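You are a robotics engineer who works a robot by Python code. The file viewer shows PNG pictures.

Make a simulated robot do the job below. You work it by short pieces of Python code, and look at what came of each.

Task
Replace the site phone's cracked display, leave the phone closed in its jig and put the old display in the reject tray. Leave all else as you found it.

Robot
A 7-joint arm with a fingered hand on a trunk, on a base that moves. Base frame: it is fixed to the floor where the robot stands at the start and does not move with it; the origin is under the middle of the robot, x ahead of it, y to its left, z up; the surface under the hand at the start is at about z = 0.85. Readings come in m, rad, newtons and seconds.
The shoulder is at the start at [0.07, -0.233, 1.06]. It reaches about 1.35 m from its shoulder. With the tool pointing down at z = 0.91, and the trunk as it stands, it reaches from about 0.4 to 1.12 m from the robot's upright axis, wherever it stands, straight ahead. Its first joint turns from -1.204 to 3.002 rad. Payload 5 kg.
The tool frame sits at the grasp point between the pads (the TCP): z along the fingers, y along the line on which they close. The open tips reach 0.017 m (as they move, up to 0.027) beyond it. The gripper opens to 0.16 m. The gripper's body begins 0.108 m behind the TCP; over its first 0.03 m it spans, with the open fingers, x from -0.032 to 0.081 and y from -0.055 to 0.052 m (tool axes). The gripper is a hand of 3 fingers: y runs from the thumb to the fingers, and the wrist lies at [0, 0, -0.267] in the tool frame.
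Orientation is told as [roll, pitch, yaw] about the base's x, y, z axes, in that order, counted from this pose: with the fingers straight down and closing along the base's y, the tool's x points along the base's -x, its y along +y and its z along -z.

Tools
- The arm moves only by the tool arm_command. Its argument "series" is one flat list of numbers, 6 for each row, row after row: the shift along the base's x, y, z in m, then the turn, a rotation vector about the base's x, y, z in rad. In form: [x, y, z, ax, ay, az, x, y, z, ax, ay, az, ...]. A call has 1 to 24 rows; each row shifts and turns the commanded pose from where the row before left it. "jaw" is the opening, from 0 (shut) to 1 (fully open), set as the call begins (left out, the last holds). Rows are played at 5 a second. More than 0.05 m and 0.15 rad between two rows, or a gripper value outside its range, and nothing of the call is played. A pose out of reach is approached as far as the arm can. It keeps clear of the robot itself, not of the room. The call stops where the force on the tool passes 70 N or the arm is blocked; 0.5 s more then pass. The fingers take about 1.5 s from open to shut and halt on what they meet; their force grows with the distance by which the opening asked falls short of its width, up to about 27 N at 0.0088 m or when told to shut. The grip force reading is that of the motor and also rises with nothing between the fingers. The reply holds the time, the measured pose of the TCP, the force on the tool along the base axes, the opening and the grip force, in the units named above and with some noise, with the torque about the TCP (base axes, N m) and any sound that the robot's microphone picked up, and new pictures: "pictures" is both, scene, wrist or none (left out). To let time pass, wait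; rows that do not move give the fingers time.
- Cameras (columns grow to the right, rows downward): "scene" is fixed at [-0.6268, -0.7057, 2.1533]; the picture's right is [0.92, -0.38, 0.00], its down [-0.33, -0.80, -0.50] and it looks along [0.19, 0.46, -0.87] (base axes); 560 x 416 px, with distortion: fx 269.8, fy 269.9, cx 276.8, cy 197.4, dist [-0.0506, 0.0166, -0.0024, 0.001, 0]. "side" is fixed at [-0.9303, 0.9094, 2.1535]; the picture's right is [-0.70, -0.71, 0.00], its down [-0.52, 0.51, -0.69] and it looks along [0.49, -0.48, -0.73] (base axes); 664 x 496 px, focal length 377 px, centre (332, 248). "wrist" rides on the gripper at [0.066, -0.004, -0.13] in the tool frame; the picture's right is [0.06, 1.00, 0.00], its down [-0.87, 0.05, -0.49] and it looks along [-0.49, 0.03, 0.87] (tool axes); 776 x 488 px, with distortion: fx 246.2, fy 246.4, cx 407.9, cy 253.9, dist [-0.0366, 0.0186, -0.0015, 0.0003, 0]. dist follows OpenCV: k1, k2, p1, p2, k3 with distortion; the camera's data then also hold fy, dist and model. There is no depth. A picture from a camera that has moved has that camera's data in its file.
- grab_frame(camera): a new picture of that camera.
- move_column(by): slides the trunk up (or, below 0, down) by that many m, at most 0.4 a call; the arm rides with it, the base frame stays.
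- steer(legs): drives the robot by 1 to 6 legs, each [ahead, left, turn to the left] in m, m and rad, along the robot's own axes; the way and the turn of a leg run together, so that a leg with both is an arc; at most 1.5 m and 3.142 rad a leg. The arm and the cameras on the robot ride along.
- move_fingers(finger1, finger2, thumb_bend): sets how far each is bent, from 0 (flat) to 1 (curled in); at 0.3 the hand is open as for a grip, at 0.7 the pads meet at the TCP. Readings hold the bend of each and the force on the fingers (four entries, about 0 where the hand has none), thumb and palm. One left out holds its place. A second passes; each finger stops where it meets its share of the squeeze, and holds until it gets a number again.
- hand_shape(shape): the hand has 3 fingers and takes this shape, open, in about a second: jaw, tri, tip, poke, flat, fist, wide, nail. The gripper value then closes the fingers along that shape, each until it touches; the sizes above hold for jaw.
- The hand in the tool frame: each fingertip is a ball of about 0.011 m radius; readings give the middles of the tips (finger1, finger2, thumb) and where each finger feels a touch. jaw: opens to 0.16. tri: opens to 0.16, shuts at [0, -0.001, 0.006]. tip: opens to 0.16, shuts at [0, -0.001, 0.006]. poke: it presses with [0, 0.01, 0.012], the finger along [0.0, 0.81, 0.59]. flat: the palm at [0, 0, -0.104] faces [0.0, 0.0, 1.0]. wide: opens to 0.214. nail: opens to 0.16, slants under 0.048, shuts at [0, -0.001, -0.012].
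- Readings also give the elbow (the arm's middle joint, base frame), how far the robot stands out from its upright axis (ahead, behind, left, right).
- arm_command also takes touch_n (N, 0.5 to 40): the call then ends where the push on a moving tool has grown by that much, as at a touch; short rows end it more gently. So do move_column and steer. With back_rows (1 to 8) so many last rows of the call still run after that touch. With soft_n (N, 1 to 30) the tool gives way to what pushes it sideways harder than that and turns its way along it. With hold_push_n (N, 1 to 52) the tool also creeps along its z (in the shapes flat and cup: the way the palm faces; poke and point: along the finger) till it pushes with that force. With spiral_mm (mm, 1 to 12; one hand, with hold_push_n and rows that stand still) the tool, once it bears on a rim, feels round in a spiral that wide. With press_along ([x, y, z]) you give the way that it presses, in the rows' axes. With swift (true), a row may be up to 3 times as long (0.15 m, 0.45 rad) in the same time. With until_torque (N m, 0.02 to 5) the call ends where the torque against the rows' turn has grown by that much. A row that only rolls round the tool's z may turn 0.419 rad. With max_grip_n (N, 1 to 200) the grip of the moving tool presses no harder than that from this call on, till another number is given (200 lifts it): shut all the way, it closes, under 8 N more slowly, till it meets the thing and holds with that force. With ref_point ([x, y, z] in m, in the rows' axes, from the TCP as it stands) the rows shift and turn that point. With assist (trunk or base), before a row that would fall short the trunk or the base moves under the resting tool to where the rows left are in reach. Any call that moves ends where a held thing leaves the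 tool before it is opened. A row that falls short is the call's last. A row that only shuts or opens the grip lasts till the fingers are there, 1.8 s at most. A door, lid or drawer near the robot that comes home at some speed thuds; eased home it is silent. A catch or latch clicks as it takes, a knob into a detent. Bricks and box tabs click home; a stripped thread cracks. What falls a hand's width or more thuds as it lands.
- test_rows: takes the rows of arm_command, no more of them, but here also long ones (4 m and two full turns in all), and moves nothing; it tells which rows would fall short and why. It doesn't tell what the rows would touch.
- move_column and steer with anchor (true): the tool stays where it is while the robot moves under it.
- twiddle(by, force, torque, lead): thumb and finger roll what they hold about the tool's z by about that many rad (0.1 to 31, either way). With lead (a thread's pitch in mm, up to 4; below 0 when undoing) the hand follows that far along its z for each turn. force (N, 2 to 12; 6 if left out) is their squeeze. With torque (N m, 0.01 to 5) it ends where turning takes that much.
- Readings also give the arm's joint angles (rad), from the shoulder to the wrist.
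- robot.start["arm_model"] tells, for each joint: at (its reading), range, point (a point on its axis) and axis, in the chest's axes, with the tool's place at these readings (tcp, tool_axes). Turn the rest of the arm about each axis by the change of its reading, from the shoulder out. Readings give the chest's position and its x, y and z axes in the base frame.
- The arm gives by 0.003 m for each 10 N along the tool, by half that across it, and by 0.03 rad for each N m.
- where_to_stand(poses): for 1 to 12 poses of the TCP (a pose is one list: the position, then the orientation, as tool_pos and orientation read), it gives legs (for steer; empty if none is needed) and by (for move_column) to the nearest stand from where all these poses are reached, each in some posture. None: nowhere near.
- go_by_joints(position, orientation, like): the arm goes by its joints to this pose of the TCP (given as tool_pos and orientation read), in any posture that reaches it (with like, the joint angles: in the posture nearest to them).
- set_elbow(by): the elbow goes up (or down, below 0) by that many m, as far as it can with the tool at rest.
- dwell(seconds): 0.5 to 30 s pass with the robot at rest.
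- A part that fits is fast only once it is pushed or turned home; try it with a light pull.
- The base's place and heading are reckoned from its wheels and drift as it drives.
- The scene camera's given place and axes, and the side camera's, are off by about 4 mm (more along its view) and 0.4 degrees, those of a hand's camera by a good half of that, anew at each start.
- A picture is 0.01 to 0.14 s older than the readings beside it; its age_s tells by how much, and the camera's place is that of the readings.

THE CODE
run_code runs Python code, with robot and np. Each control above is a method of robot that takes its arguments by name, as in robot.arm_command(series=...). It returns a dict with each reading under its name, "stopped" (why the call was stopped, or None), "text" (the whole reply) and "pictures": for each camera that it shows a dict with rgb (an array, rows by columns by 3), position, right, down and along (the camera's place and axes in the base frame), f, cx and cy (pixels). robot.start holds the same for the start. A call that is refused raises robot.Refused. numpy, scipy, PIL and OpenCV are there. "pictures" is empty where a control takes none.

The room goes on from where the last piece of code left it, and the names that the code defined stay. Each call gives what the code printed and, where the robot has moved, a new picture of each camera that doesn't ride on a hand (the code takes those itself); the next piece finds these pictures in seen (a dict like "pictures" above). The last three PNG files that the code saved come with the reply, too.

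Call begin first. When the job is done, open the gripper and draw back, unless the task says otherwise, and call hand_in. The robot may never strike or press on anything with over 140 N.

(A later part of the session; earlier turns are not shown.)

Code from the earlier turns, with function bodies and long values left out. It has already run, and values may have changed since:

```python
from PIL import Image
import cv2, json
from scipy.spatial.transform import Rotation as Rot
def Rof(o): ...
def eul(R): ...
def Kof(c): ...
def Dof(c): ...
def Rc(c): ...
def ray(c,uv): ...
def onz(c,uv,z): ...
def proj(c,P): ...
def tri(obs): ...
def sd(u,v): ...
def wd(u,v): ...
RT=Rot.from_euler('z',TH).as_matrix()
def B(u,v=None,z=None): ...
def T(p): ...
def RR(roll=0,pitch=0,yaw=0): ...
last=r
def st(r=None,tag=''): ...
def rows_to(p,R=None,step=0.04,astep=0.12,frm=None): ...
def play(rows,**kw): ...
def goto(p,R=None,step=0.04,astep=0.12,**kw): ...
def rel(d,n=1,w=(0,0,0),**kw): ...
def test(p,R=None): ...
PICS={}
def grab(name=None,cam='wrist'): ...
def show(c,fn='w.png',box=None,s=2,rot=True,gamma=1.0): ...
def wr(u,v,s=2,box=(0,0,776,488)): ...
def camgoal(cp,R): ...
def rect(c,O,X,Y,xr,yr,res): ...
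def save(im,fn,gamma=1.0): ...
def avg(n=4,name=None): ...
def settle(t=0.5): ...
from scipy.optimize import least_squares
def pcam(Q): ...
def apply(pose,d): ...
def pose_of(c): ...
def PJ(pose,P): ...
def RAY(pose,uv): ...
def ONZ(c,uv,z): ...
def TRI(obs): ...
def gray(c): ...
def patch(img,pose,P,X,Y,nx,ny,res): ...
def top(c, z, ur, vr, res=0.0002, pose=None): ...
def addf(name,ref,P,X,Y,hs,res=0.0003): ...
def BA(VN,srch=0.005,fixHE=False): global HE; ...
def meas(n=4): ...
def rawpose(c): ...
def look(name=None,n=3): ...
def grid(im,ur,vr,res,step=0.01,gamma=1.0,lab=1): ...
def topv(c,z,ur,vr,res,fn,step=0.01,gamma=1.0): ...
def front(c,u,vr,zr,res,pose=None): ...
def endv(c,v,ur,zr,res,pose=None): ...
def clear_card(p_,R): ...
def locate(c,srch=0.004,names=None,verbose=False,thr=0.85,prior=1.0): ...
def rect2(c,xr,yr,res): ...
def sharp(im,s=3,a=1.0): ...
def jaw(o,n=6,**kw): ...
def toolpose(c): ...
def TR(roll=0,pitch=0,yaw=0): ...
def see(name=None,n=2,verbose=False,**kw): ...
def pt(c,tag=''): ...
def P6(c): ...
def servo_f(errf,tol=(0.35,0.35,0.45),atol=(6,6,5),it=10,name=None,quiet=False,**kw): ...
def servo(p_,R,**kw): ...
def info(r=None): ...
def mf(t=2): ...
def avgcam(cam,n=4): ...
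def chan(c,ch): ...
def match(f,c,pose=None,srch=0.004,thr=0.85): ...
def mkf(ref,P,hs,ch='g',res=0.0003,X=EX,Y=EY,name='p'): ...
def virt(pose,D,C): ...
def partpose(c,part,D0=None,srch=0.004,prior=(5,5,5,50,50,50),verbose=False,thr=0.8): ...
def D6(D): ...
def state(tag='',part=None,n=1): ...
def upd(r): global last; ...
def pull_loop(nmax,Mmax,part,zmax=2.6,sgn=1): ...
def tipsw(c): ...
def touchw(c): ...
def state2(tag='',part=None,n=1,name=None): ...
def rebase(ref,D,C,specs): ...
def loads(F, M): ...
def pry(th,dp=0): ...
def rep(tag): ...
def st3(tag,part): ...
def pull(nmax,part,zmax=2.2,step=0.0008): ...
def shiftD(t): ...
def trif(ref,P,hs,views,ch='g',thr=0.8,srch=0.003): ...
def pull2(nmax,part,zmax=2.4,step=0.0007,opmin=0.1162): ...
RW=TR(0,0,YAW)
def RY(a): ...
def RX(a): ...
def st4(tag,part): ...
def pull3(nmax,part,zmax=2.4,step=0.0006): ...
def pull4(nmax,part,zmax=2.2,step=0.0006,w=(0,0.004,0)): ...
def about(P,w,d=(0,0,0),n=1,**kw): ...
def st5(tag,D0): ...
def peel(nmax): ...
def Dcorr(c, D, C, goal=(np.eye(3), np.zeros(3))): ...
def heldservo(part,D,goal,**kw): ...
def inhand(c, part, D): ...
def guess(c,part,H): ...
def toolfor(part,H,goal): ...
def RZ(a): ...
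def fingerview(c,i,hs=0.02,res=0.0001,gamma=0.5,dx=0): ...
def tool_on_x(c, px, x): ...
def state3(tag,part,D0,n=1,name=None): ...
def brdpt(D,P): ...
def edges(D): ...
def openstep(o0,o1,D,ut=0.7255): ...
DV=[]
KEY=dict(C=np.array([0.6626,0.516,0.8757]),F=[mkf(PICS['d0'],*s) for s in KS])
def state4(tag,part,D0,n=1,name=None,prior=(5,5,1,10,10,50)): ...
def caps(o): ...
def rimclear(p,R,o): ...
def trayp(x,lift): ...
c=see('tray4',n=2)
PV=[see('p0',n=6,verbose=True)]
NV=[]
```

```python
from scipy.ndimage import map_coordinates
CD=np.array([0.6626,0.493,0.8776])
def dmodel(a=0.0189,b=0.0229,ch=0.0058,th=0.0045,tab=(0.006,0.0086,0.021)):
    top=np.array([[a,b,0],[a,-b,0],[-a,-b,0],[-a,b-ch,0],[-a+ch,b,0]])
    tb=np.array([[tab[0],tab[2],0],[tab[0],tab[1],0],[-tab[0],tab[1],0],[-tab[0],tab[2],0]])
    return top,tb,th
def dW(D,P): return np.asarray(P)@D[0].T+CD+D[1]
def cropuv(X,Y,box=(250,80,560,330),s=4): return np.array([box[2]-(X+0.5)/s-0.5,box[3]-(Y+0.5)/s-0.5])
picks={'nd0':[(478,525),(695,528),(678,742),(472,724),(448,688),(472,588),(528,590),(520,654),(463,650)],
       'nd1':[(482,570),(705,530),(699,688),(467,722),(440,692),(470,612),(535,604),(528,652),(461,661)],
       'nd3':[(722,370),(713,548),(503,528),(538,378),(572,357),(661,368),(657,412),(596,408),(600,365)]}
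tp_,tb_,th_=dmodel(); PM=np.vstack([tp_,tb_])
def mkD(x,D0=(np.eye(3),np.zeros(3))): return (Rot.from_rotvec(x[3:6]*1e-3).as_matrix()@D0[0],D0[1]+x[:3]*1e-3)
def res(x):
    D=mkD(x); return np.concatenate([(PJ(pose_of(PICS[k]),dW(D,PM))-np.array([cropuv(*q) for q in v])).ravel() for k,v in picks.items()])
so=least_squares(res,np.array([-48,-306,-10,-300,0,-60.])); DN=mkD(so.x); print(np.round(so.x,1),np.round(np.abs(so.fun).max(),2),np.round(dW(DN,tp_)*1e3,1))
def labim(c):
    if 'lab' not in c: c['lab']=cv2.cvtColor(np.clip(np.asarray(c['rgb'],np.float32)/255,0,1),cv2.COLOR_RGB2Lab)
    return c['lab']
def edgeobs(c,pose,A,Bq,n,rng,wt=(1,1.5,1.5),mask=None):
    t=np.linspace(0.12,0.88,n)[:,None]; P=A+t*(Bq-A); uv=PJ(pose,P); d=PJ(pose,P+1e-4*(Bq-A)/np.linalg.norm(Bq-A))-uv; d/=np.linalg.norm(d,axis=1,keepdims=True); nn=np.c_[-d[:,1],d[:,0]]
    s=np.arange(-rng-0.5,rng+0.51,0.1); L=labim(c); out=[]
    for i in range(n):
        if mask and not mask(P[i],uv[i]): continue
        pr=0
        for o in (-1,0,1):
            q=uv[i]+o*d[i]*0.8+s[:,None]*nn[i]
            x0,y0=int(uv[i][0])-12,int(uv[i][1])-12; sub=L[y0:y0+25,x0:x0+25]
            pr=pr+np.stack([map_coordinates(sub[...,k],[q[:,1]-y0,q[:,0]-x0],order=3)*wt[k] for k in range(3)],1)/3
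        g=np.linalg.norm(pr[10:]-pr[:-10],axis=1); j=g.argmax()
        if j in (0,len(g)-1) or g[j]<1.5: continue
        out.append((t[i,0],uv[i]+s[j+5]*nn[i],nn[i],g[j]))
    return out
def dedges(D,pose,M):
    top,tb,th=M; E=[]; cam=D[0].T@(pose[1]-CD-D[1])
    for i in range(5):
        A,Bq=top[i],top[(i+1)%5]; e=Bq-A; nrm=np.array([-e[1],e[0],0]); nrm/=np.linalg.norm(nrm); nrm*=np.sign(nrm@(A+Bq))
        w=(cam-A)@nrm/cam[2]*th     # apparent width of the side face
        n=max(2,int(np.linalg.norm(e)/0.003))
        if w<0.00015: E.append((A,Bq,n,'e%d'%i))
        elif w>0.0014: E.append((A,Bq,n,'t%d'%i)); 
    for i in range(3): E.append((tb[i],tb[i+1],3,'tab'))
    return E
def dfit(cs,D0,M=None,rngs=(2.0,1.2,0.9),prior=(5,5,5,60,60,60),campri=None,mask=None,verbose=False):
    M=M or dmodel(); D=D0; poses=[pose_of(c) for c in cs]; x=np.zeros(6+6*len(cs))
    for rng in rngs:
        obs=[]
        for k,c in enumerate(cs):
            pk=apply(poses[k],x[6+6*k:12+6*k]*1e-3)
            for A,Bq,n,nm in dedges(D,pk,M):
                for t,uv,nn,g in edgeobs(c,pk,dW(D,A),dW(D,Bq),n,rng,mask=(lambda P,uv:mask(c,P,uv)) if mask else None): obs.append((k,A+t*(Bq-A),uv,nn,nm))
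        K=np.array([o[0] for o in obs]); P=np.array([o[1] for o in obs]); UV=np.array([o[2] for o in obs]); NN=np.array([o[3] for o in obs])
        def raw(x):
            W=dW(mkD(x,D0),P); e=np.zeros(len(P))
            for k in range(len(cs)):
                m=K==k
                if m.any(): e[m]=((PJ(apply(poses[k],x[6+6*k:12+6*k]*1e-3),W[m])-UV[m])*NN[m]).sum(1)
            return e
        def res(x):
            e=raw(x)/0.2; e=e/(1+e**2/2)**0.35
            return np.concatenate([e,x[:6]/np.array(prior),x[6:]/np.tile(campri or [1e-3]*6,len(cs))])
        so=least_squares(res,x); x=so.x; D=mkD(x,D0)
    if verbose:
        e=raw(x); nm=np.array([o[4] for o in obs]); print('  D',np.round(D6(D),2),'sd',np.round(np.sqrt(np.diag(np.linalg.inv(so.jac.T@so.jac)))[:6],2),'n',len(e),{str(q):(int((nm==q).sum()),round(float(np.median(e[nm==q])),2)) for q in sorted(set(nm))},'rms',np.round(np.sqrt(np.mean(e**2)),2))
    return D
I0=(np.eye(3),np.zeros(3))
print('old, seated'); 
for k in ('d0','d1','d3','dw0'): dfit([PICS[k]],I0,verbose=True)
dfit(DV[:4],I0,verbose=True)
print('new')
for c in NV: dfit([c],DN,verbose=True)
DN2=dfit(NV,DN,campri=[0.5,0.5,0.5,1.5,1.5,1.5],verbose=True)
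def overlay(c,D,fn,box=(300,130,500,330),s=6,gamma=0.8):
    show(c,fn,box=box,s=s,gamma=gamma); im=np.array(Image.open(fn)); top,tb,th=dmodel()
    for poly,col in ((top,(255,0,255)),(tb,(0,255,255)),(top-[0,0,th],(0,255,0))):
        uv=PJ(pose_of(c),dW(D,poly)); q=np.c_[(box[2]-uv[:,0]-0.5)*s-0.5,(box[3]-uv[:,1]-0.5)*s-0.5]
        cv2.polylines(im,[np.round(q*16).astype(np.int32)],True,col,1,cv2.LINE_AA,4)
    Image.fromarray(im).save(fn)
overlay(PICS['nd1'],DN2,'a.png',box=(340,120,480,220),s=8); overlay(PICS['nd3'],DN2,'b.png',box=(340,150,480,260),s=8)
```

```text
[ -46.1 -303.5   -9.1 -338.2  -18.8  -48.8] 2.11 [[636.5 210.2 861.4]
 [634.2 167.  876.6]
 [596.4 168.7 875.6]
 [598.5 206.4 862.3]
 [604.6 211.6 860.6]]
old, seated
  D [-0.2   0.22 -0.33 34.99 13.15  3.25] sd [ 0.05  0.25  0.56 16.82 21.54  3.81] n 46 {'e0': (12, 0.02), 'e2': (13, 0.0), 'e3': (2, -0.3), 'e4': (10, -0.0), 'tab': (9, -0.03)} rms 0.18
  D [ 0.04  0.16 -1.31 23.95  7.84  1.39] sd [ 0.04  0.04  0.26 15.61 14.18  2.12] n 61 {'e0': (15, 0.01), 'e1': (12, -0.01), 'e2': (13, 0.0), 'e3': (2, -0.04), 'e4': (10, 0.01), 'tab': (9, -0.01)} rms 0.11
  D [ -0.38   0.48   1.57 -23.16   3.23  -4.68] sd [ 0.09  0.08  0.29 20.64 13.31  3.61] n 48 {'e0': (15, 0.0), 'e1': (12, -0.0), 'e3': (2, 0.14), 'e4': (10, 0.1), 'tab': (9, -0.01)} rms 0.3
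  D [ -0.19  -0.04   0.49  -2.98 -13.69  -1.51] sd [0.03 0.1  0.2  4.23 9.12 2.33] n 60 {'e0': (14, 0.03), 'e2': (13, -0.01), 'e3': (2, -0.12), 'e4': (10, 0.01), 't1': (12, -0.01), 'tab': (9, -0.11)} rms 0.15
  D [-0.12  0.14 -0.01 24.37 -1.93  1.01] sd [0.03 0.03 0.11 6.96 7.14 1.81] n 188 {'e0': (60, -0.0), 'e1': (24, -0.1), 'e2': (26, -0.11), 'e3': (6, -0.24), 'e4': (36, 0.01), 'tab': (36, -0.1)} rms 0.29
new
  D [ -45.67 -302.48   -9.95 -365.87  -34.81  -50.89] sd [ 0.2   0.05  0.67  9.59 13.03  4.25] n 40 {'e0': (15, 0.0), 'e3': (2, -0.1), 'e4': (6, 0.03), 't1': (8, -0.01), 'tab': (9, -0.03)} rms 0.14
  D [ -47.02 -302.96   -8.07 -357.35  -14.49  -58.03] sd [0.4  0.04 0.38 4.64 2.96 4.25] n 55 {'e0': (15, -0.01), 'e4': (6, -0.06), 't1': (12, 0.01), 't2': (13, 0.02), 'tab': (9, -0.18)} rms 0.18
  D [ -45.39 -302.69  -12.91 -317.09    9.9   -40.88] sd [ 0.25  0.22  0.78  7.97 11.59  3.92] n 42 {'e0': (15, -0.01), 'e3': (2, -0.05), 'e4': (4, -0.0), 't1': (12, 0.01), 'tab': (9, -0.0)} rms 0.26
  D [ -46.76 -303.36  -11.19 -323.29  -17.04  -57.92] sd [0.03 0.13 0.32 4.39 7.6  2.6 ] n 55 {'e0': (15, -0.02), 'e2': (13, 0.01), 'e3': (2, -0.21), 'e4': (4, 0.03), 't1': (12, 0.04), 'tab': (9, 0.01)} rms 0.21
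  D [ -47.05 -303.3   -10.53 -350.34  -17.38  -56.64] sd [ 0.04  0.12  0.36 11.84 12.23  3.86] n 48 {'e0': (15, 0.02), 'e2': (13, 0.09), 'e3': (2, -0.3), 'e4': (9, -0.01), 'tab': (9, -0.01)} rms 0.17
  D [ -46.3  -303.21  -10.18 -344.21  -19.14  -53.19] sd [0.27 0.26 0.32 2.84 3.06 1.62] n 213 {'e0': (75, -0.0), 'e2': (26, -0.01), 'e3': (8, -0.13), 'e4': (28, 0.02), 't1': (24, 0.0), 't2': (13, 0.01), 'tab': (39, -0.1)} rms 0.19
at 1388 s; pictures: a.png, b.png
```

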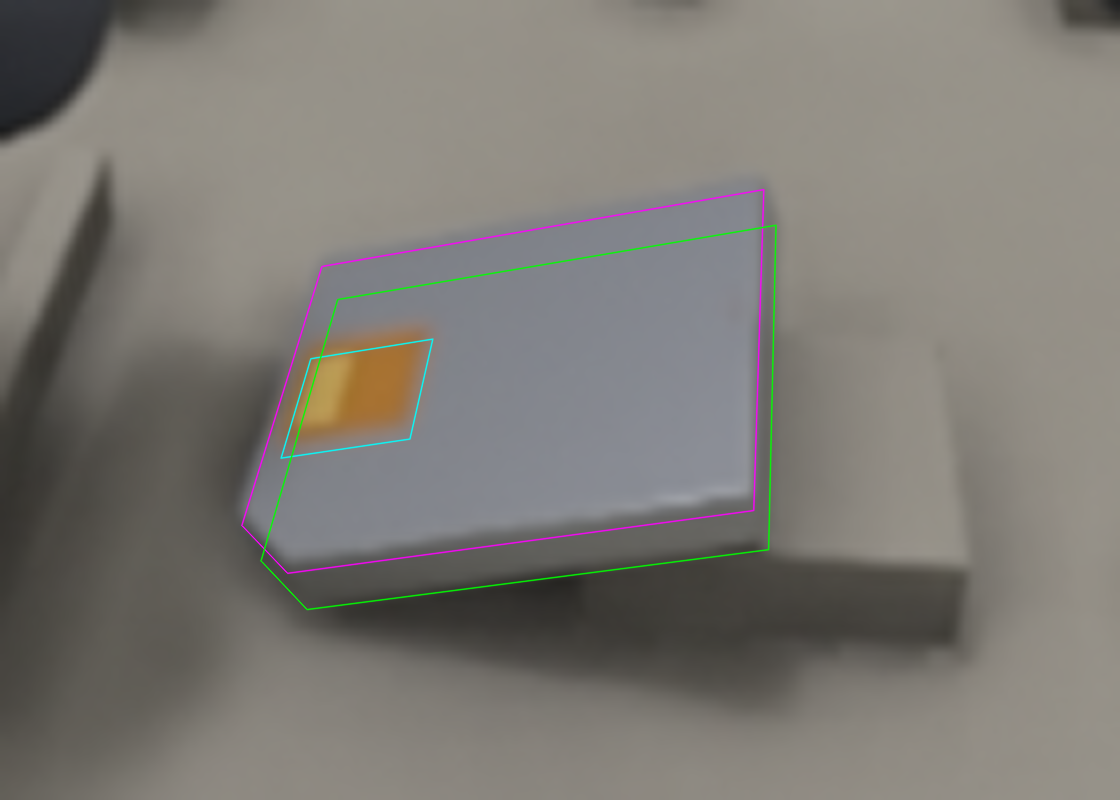

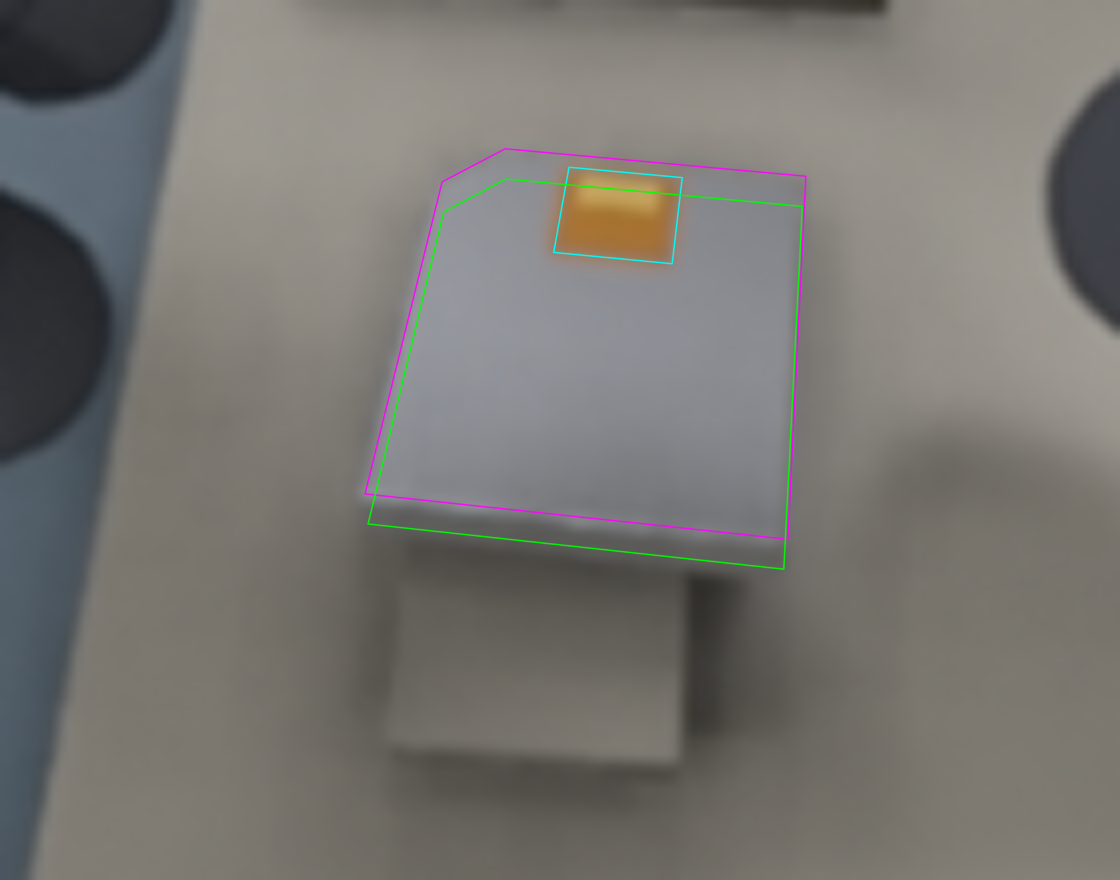

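```python
RDn=RY(0.006)@RZ(-0.003)@RW
OFF=np.array([-0.0006,-0.0014,-0.0036])
def dtarget(D,h=0): return CD+D[1]+D[0]@(OFF+[0,0,h]), D[0]@RDn
def relpose(c,D):
    Rt,p_=toolpose(c); return np.round(D[0].T@(p_-CD-D[1])*1e3,2), np.round(Rot.from_matrix(D[0].T@Rt@RDn.T).as_rotvec()*1e3,1)
def nofinger(c,P,uv):
    Rt,p_=toolpose(c); o=pose_of(c)[1]; d=(P-o)/np.linalg.norm(P-o)
    for t,r in zip(c['last']['fingertips'],(0.0135,0.0135,0.015)):
        for back in (0,0.008):
            Q=p_+Rt@(np.array(t)+[0,np.sign(t[1])*back,-back*0.35])
            if np.linalg.norm(np.cross(Q-o,d))<r: return False
    return True
jaw(0.040,6)
p,R=dtarget(DN2,0.03); print(p,eul(R)); print(test(p,RT@R))
r=goto(p,RT@R); print(r['stopped'])
p,R=dtarget(DN2,0.010); r=goto(p,RT@R,step=0.006)
c=see('nd5',n=4); D1=dfit([c],DN2,prior=(2,2,2,10,10,10),mask=nofinger,verbose=True); print(relpose(c,D1),relpose(c,DN2))
overlay(c,D1,'a.png',box=(320,150,500,290),s=7)
c0=PICS['old_hand']; Do=dfit([c0],(np.eye(3),np.array([0.0006,0.0005,0.0335])),prior=(2,2,2,10,10,10),mask=nofinger,verbose=True); print('old in hand',relpose(c0,Do))
overlay(c0,Do,'b.png',box=(320,150,500,290),s=7)
```

```text
[0.6154 0.1974 0.8927] [-0.0235  0.3435  1.5119]
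every row is in reach
fingertips at the last pose, as now bent (base frame): [[0.533, 0.301, 0.906], [0.529, 0.33, 0.897], [0.594, 0.325, 0.905]]
None
  D [ -46.75 -303.47   -8.91 -348.2   -20.71  -53.31] sd [0.03 0.12 0.26 7.77 6.81 2.71] n 45 {'e0': (15, 0.03), 'e2': (13, 0.02), 'e3': (2, -0.09), 'e4': (6, -0.07), 'tab': (9, -0.09)} rms 0.21
(array([-0.79, -1.08,  5.87]), array([-2.3, -1.3,  1.5])) (array([-1.2 , -1.74,  6.99]), array([-6.3, -2.9,  1.2]))
  D [ 0.5  -0.23 33.44 -4.75  0.94  5.41] sd [0.04 0.16 0.36 5.78 8.85 3.09] n 28 {'e0': (4, 0.03), 'e2': (2, -0.01), 'e4': (5, 0.0), 't1': (11, -0.0), 'tab': (6, -0.01)} rms 0.12
old in hand (array([-0.56, -0.66, -2.73]), array([4.9, 0.7, 0.5]))
at 1393 s; pictures: scene, side, a.png, b.png
```

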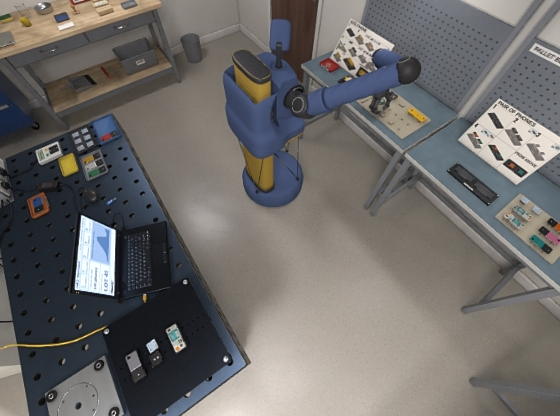

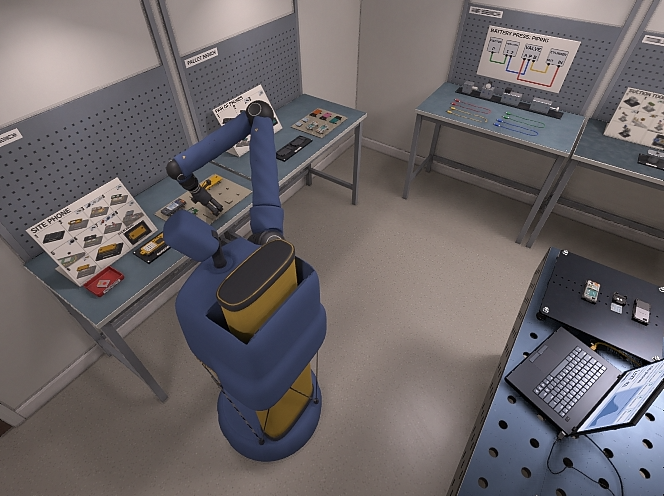

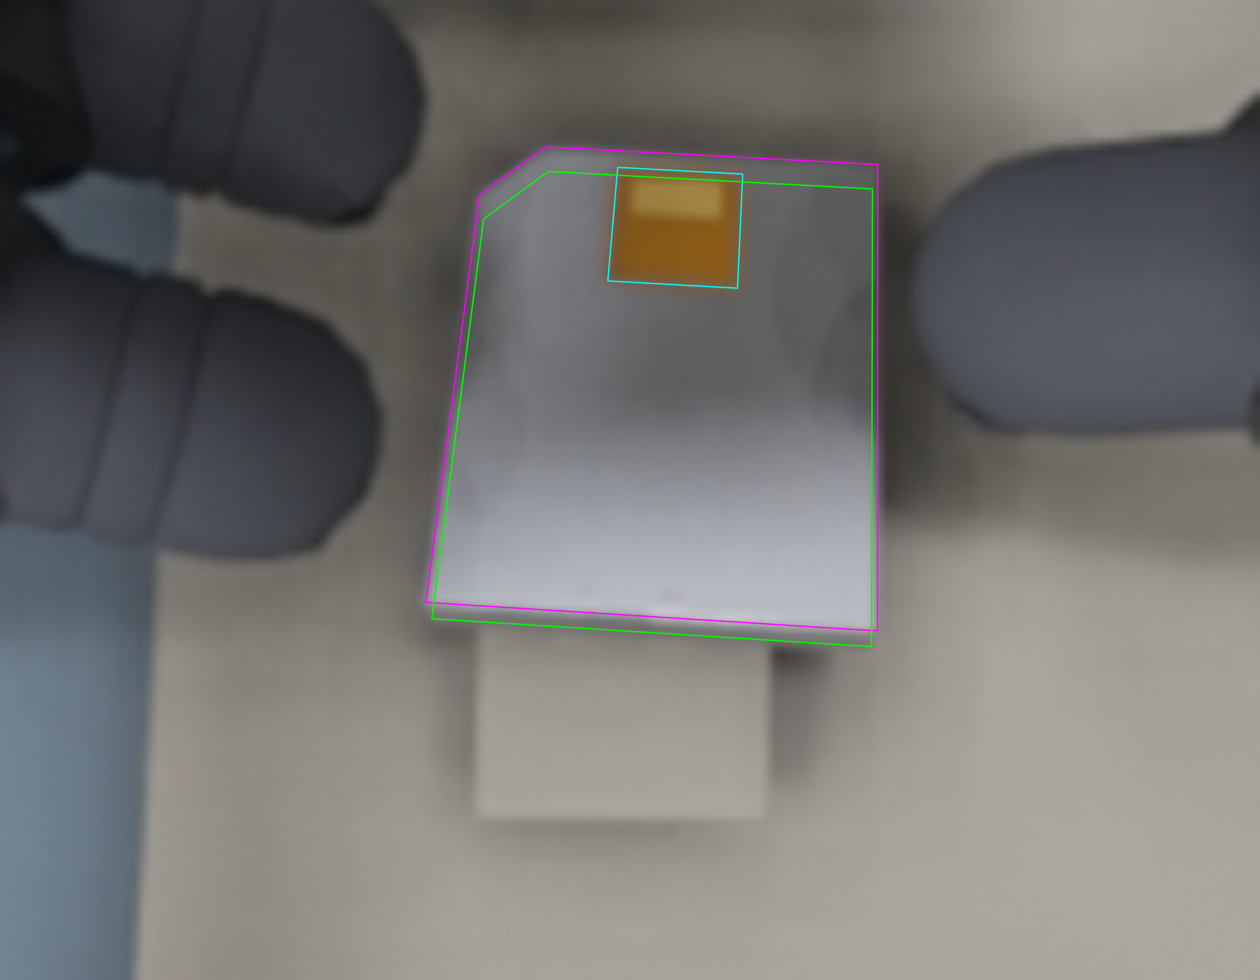

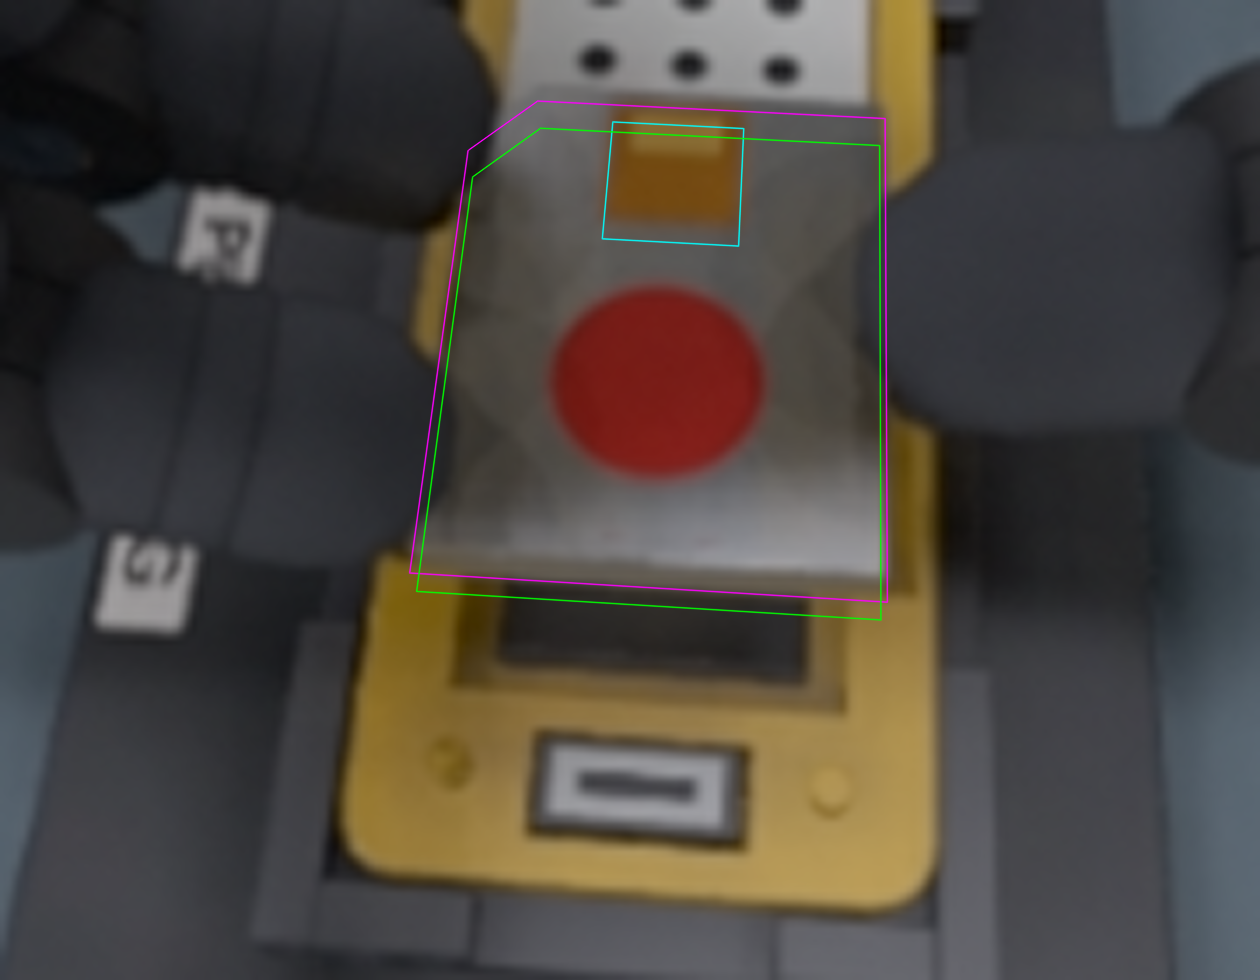

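```python
def dnow(name=None,n=3,D0=None):
    c=see(name,n=n); D1=dfit([c],D0 or DN2,prior=(2,2,2,8,8,10),mask=nofinger); a,wa=relpose(c,D1); b,wb=relpose(c,D0 or DN2)
    est=np.array([a[0],0.7*a[1]+0.3*b[1],0.6*(a[2]+0.4)+0.4*b[2]]); print('vision',a,wa,'reading',b,wb,'est',np.round(est,2),'F',np.round(T(last['contact_force']),1),last['finger forces']); return c,D1,est*1e-3,(wa+wb)/2*1e-3
rel(DN2[0]@np.array([0.0002,-0.0001,-0.008]),5)
for i in range(5):
    c,D1,est,w=dnow(); e=OFF-est
    if (np.abs(e)<[0.0005,0.0007,0.00035]).all(): break
    rel(DN2[0]@(e*0.75),1)
jaw(0.034,5); c,D1,est,w=dnow('nd6')
overlay(c,D1,'a.png',box=(320,150,500,290),s=7)
```

```text
vision [-1.53 -0.85 -2.55] [-3.7 -4.5 -0.8] reading [-1.81 -1.5  -1.34] [-5.4 -3.5  0.5] est [-1.53 -1.04 -1.83] F [-0.6  0.2 -0.2] [0.0, 0.0, 0.0, 0.0, 0.1, 0.0]
vision [-0.37 -1.6  -4.61] [ 1.1 -1.4  2.9] reading [-0.49 -3.16 -2.41] [-6.  -3.3  1. ] est [-0.37 -2.07 -3.49] F [-0.5 -0.3  0. ] [0.0, 0.0, 0.0, 0.0, 0.0, 0.0]
vision [-0.28 -1.9  -3.97] [-5.5 -2.8  3.4] reading [-0.48 -3.16 -2.41] [-6.  -3.3  1. ] est [-0.28 -2.28 -3.11] F [-0.5 -0.2  0.8] [0.0, 0.1, 0.0, 0.0, 0.0, 0.1]
at 1399 s; pictures: scene, side, a.png
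```

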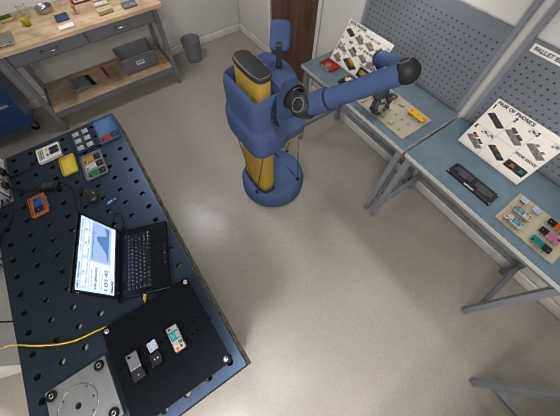

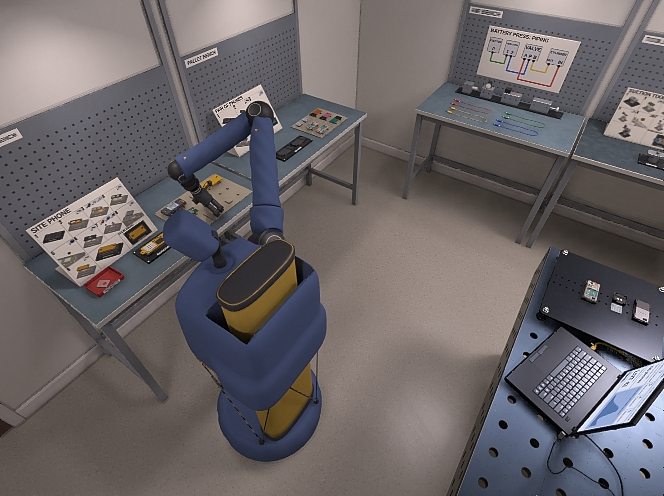

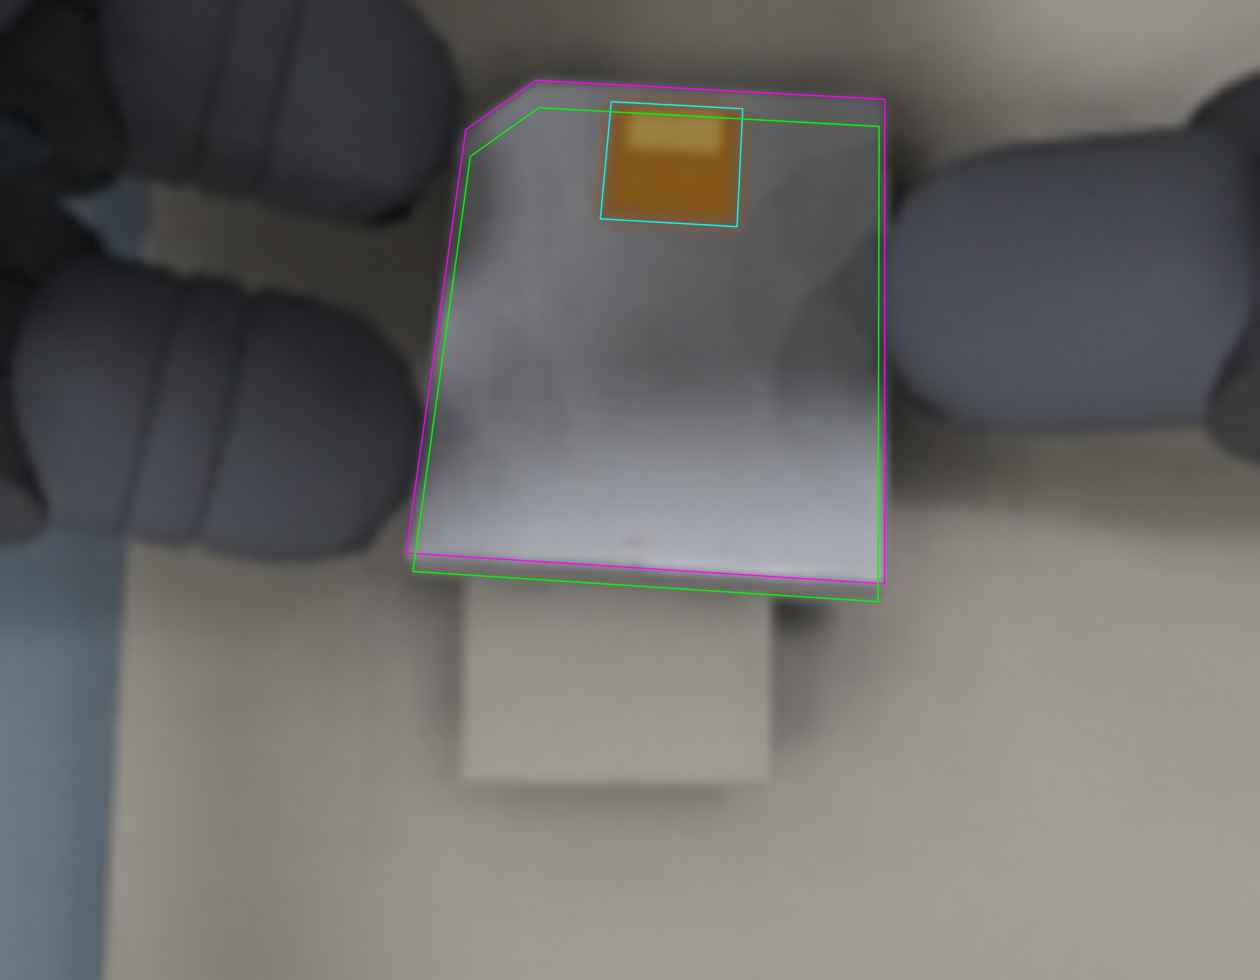

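```python
rel(DN2[0]@np.array([0,0.0002,-0.0003]),1)
play([[0]*6]*6,jaw=0.0,max_grip_n=5); print(mf(0.6),last['opening'],last['finger forces'],last['fingertips'],last.get('touch'))
c,D1,est,w=dnow()
for i in range(2):
    r=rel(DN2[0]@np.array([0,0,0.002]),2); print(r['stopped'],mf(0.6),last['opening'],last['finger forces'],last.get('touch'))
    c=see(n=3); D1=dfit([c],(D1[0],D1[1]+DN2[0]@[0,0,0.002]),prior=(2,2,2,15,15,15),mask=nofinger,verbose=True); print(relpose(c,D1))
overlay(c,D1,'a.png',box=(320,150,500,290),s=7)
```

```text
[-0.1299  0.5671  0.65  ] 0.0296 [2.7, 1.8, 0.0, 0.0, 3.9, 0.0] [[0.0148, 0.0249, -0.012], [-0.0149, 0.0248, -0.0121], [0.0002, -0.0276, -0.0122]] [[0.013, 0.0177, -0.0024], [-0.0156, 0.0192, -0.0026], [0.003, -0.0191, -0.0022]]
vision [-0.17 -1.82 -4.3 ] [-9.5  0.5 -2.1] reading [-0.53 -3.18 -2.21] [-6.1 -3.2  0.9] est [-0.17 -2.23 -3.22] F [0.  0.  0.5] [2.7, 1.8, 0.0, 0.1, 3.9, 0.0]
None [-0.324  -0.1384 -0.09  ] 0.0298 [2.8, 1.5, 0.1, 0.1, 4.0, 0.0] [[0.013, 0.0178, -0.0014], [-0.0161, 0.0191, -0.0013], [0.0038, -0.0195, -0.0021]]
  D [ -47.29 -302.99   -6.86 -344.04  -29.    -51.65] sd [ 0.06  0.05  0.47  7.49 11.92  3.24] n 24 {'e0': (4, -0.03), 'e2': (2, -0.0), 'e4': (6, -0.02), 't1': (6, -0.0), 'tab': (6, 0.01)} rms 0.15
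(array([-0.15, -0.14, -3.84]), array([-5.6,  7.2,  0.1]))
None [-0.1592 -0.131  -0.11  ] 0.0295 [1.9, 2.1, 0.0, 0.1, 3.8, 0.0] [[0.0126, 0.0179, -0.0015], [-0.0155, 0.0179, -0.002], [0.0034, -0.0195, -0.0022]]
  D [ -46.63 -302.73   -5.6  -343.09  -27.52  -50.82] sd [ 0.06  0.06  0.46  7.58 12.27  3.57] n 23 {'e0': (4, 0.04), 'e2': (2, -0.07), 'e4': (6, -0.0), 't1': (5, 0.02), 'tab': (6, 0.04)} rms 0.19
(array([-0.36, -0.35, -3.28]), array([-6.9,  4.5,  0.3]))
at 1405 s; pictures: scene, side, a.png
```

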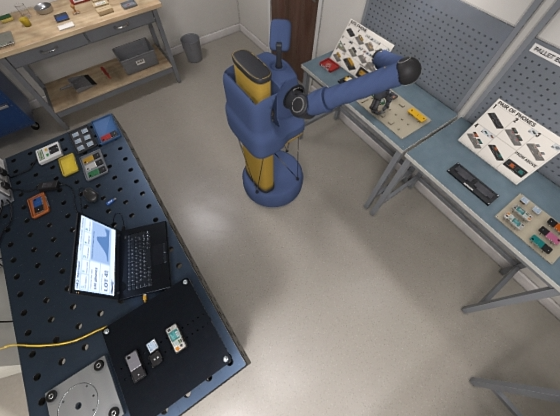

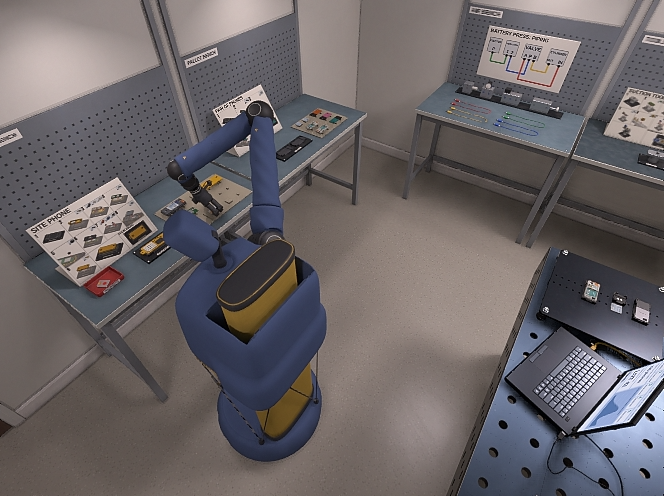

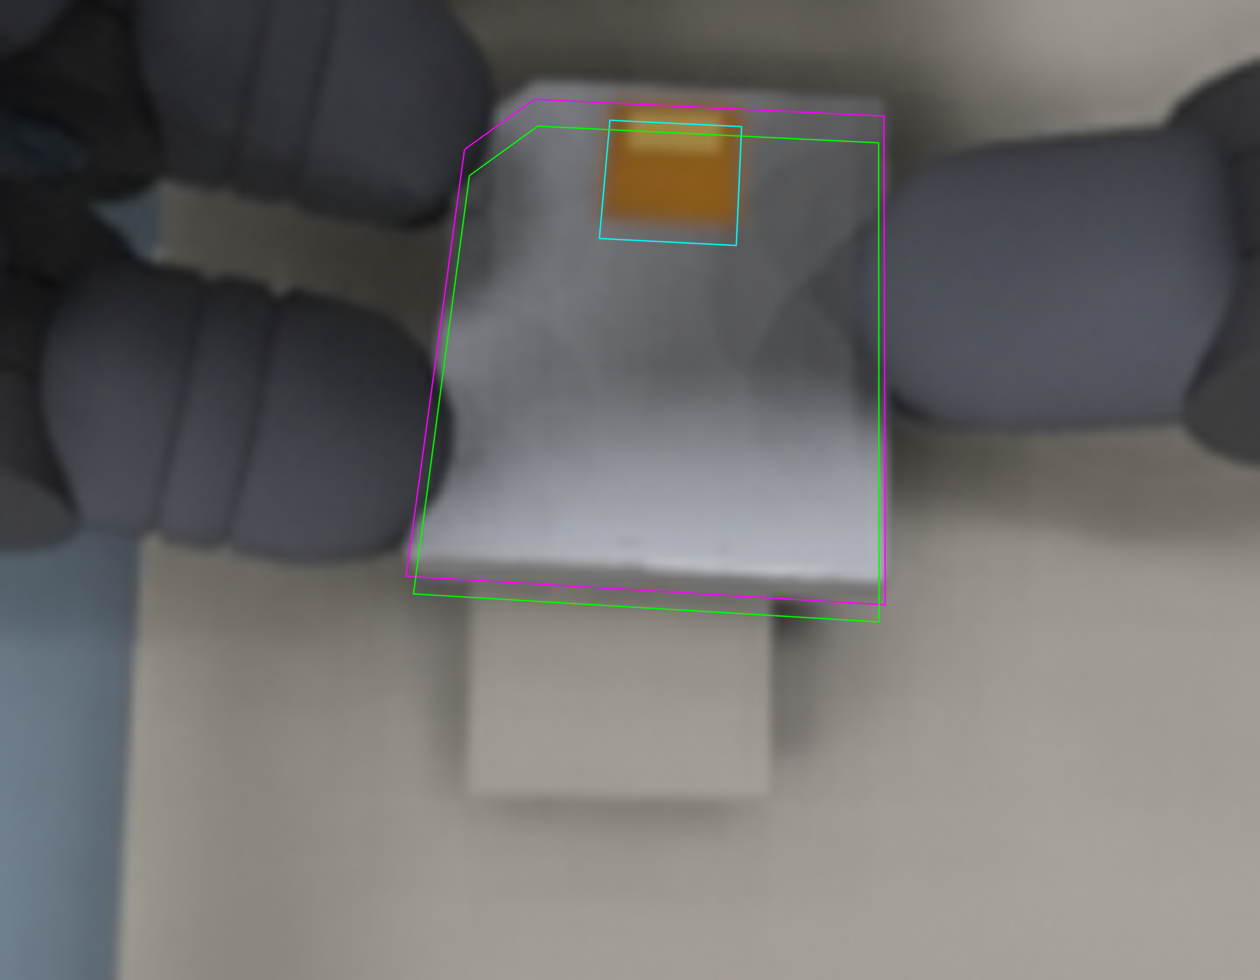

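```python
rel(DN2[0]@np.array([0,0,0.03]),6)
DSP=dict(C=CD)
HD=(RDn.T@np.eye(3), RDn.T@np.array([0.0002,0.0018,0.0041]))
def dheld(name=None,n=3,verbose=False,upd_=True):
    global HD
    c=see(name,n=n); D=dfit([c],guess(c,DSP,HD),rngs=(1.3,0.9),prior=(1,1,1,10,10,15),mask=nofinger,verbose=verbose)
    if upd_: HD=inhand(c,DSP,D)
    return c,D
c,D=dheld(verbose=True); print(relpose(c,D),last['opening'])
r=goto((0.625,0.22,0.925),RT@RDn,step=0.012,astep=0.06); print(r['stopped'])
r=goto((0.662,0.49,0.925),RT@RDn,step=0.025); print(r['stopped'],last['opening'])
r=goto((0.6623,0.4917,0.886),RT@RDn,step=0.008); print(r['stopped'],last['opening'])
c,D=dheld('new_hand',n=5,verbose=True); print(relpose(c,D),c['nloc']); print('keypad',np.round(D6(partpose(c,KEY,prior=(2,2,0.1,1,1,20))),2))
overlay(c,D,'a.png',box=(320,150,500,290),s=7)
```

```text
D [ -47.77 -291.97   22.63 -339.87  -27.17  -57.16] sd [0.05 0.04 0.38 5.74 7.68 2.67] n 37 {'e0': (4, -0.18), 'e2': (2, -0.07), 'e4': (10, -0.04), 't1': (12, 0.02), 'tab': (9, -0.11)} rms 0.16
(array([-0.24, -2.1 , -3.61]), array([-10.2,   4.2,   6.5])) 0.0295
None
None 0.0295
None 0.0291
  D [ 0.22 -1.36 12.61 16.02 -2.18 -0.26] sd [0.04 0.15 0.31 5.59 8.06 3.01] n 33 {'e0': (4, 0.01), 'e2': (2, -0.04), 'e4': (6, -0.05), 't1': (12, 0.01), 'tab': (9, -0.07)} rms 0.15
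(array([-0.69, -1.62, -4.44]), array([-13.8,   2.4,   4. ])) 4
keypad [0.34 0.08 0.01 0.2  0.25 3.67]
at 1413 s; pictures: scene, side, a.png
```

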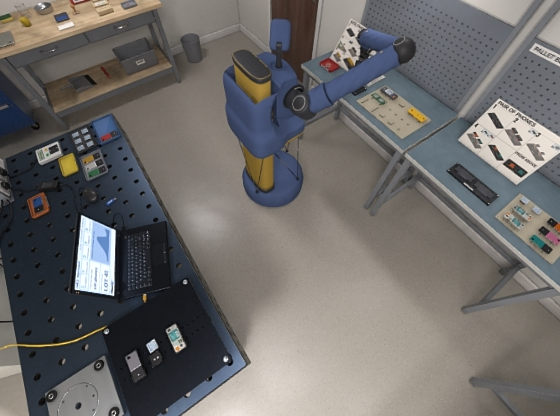

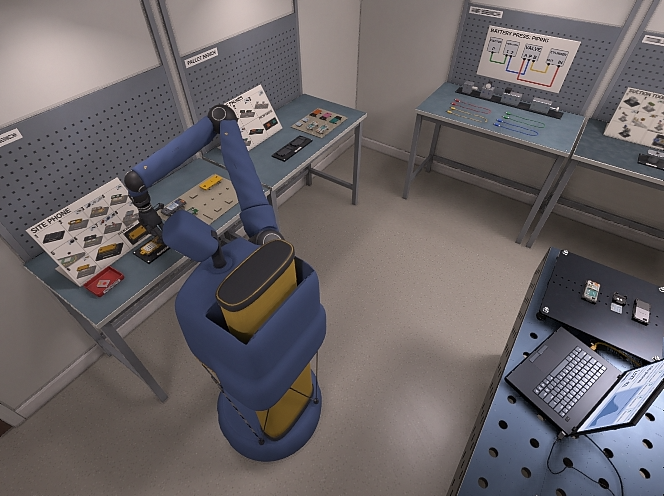

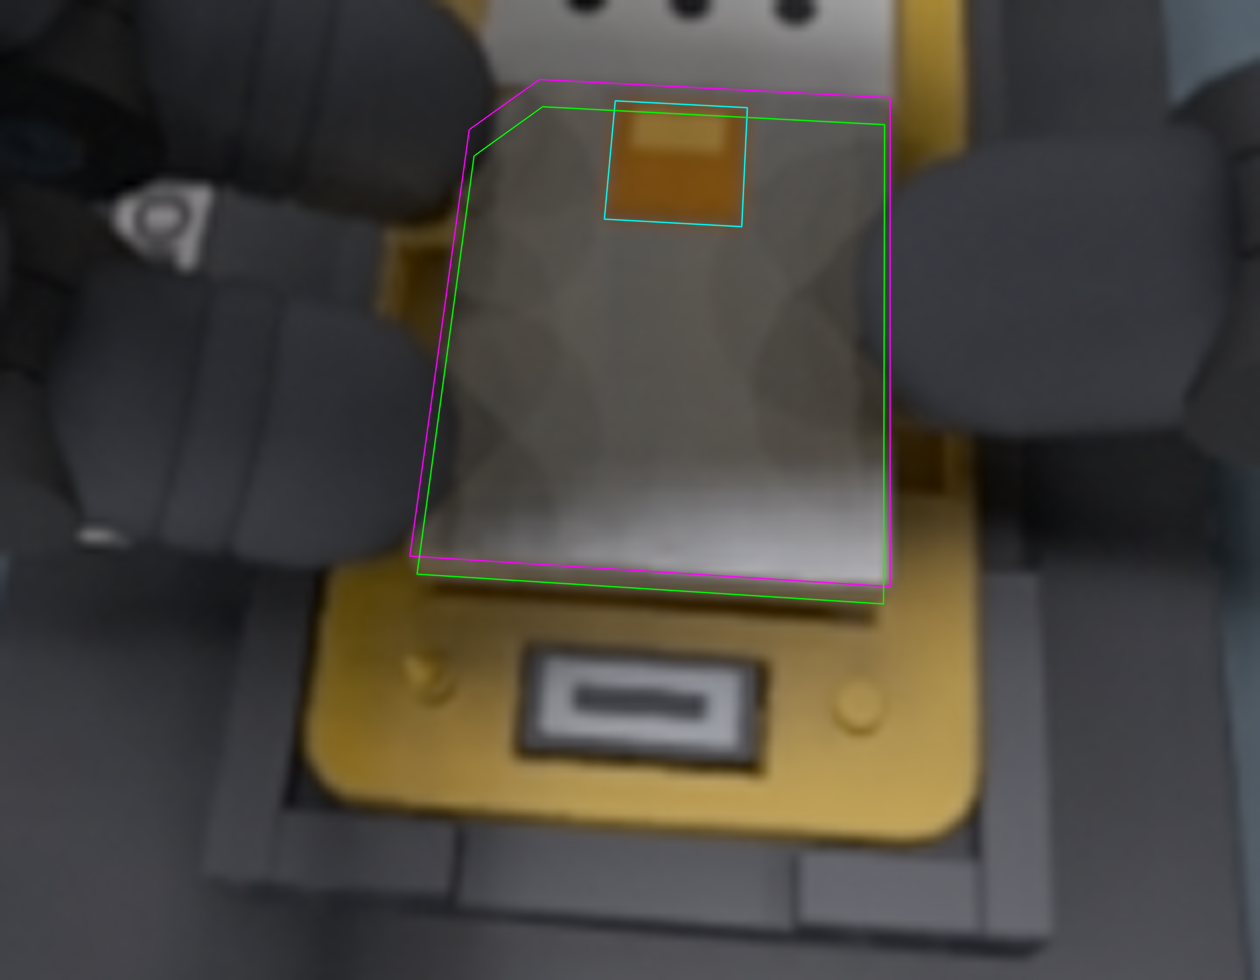

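```python
def mkH(relp,relw):
    Rr=Rot.from_rotvec(np.array(relw)*1e-3).as_matrix()@RDn   # tool axes in the display frame
    return (Rr.T,-Rr.T@(np.array(relp)*1e-3))
HD=mkH((-0.7,-1.8,-4.05),(-8,2,3))
def dgoal(z,du=0.2,dv=0.55): return (RZ(0.001),np.array([du,dv,z])*1e-3)
p,R=toolfor(DSP,HD,dgoal(4.2)); print(p,eul(R))
c=servo(p,R,tol=(0.22,0.25,0.5),atol=(7,7,5),it=14)
c,D=dheld('new_pre',n=5,verbose=True,upd_=False); print(relpose(c,D),'by tool',np.round(D6(guess(c,DSP,HD)),2)); print('keypad',np.round(D6(partpose(c,KEY,prior=(2,2,0.1,1,1,20))),2))
overlay(c,D,'a.png',box=(320,150,500,290),s=7)
```

```text
[0.6621 0.4917 0.8778] [0.008  0.008  1.5748]
  it 0 err mm [-0.03  1.66 -7.99] mrad [-10.3   1.7   0.4] n 4 F [ 0.   0.6 -0.7]
  it 1 err mm [-0.01 -0.06 -0.36] mrad [-10.4   0.4   0.2] n 4 F [ 0.1 -0.2 -0.2]
  it 2 err mm [-0.15  0.66  0.03] mrad [1.5 3.  0.9] n 4 F [ 0.4  0.4 -0.2]
  it 3 err mm [-0.04 -0.55 -0.75] mrad [1.6 2.9 0.5] n 4 F [-0.6  0.7  0.6]
  it 4 err mm [ 0.45  0.67 -0.3 ] mrad [1.  3.5 0.5] n 4 F [ 0.7  0.8 -0.7]
  it 5 err mm [-0.29  0.22 -0.07] mrad [0.7 2.9 0.7] n 4 F [ 0.5  0.6 -0.3]
  it 6 err mm [ 0.38 -0.01 -0.59] mrad [1.7 2.4 0.4] n 4 F [ 0.6 -0.4 -1.1]
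  it 7 err mm [-0.02  0.09  0.56] mrad [1.  2.9 0.9] n 4 F [-0.1  0.   0. ]
  it 8 err mm [-0.7  -0.4  -0.18] mrad [1.2 3.2 0.7] n 4 F [-0.5 -0.4 -0.7]
  it 9 err mm [-0.08 -0.27 -0.47] mrad [1.  3.1 0.6] n 4 F [ 1.5 -0.3  0.4]
  it 10 err mm [0.61 0.38 0.31] mrad [1.8 3.6 0.7] n 4 F [ 0.7 -0.2 -0.5]
  it 11 err mm [-0.16 -0.08 -0.5 ] mrad [1.8 2.6 0.3] n 4 F [-0.2 -0.4  0.1]
  D [ 0.29  0.41  5.11  0.72 -1.09  0.81] sd [0.04 0.15 0.34 5.58 7.57 2.87] n 37 {'e0': (4, 0.03), 'e2': (2, 0.11), 'e4': (10, 0.03), 't1': (12, -0.01), 'tab': (9, -0.02)} rms 0.13
(array([-0.63, -1.58, -4.47]), array([-10.6,   0.5,   2.9])) by tool [ 0.35  0.64  4.69 -1.83 -2.57  0.75]
keypad [ 0.13  0.14  0.01  0.16 -0.02 -3.5 ]
at 1426 s; pictures: scene, side, a.png
```

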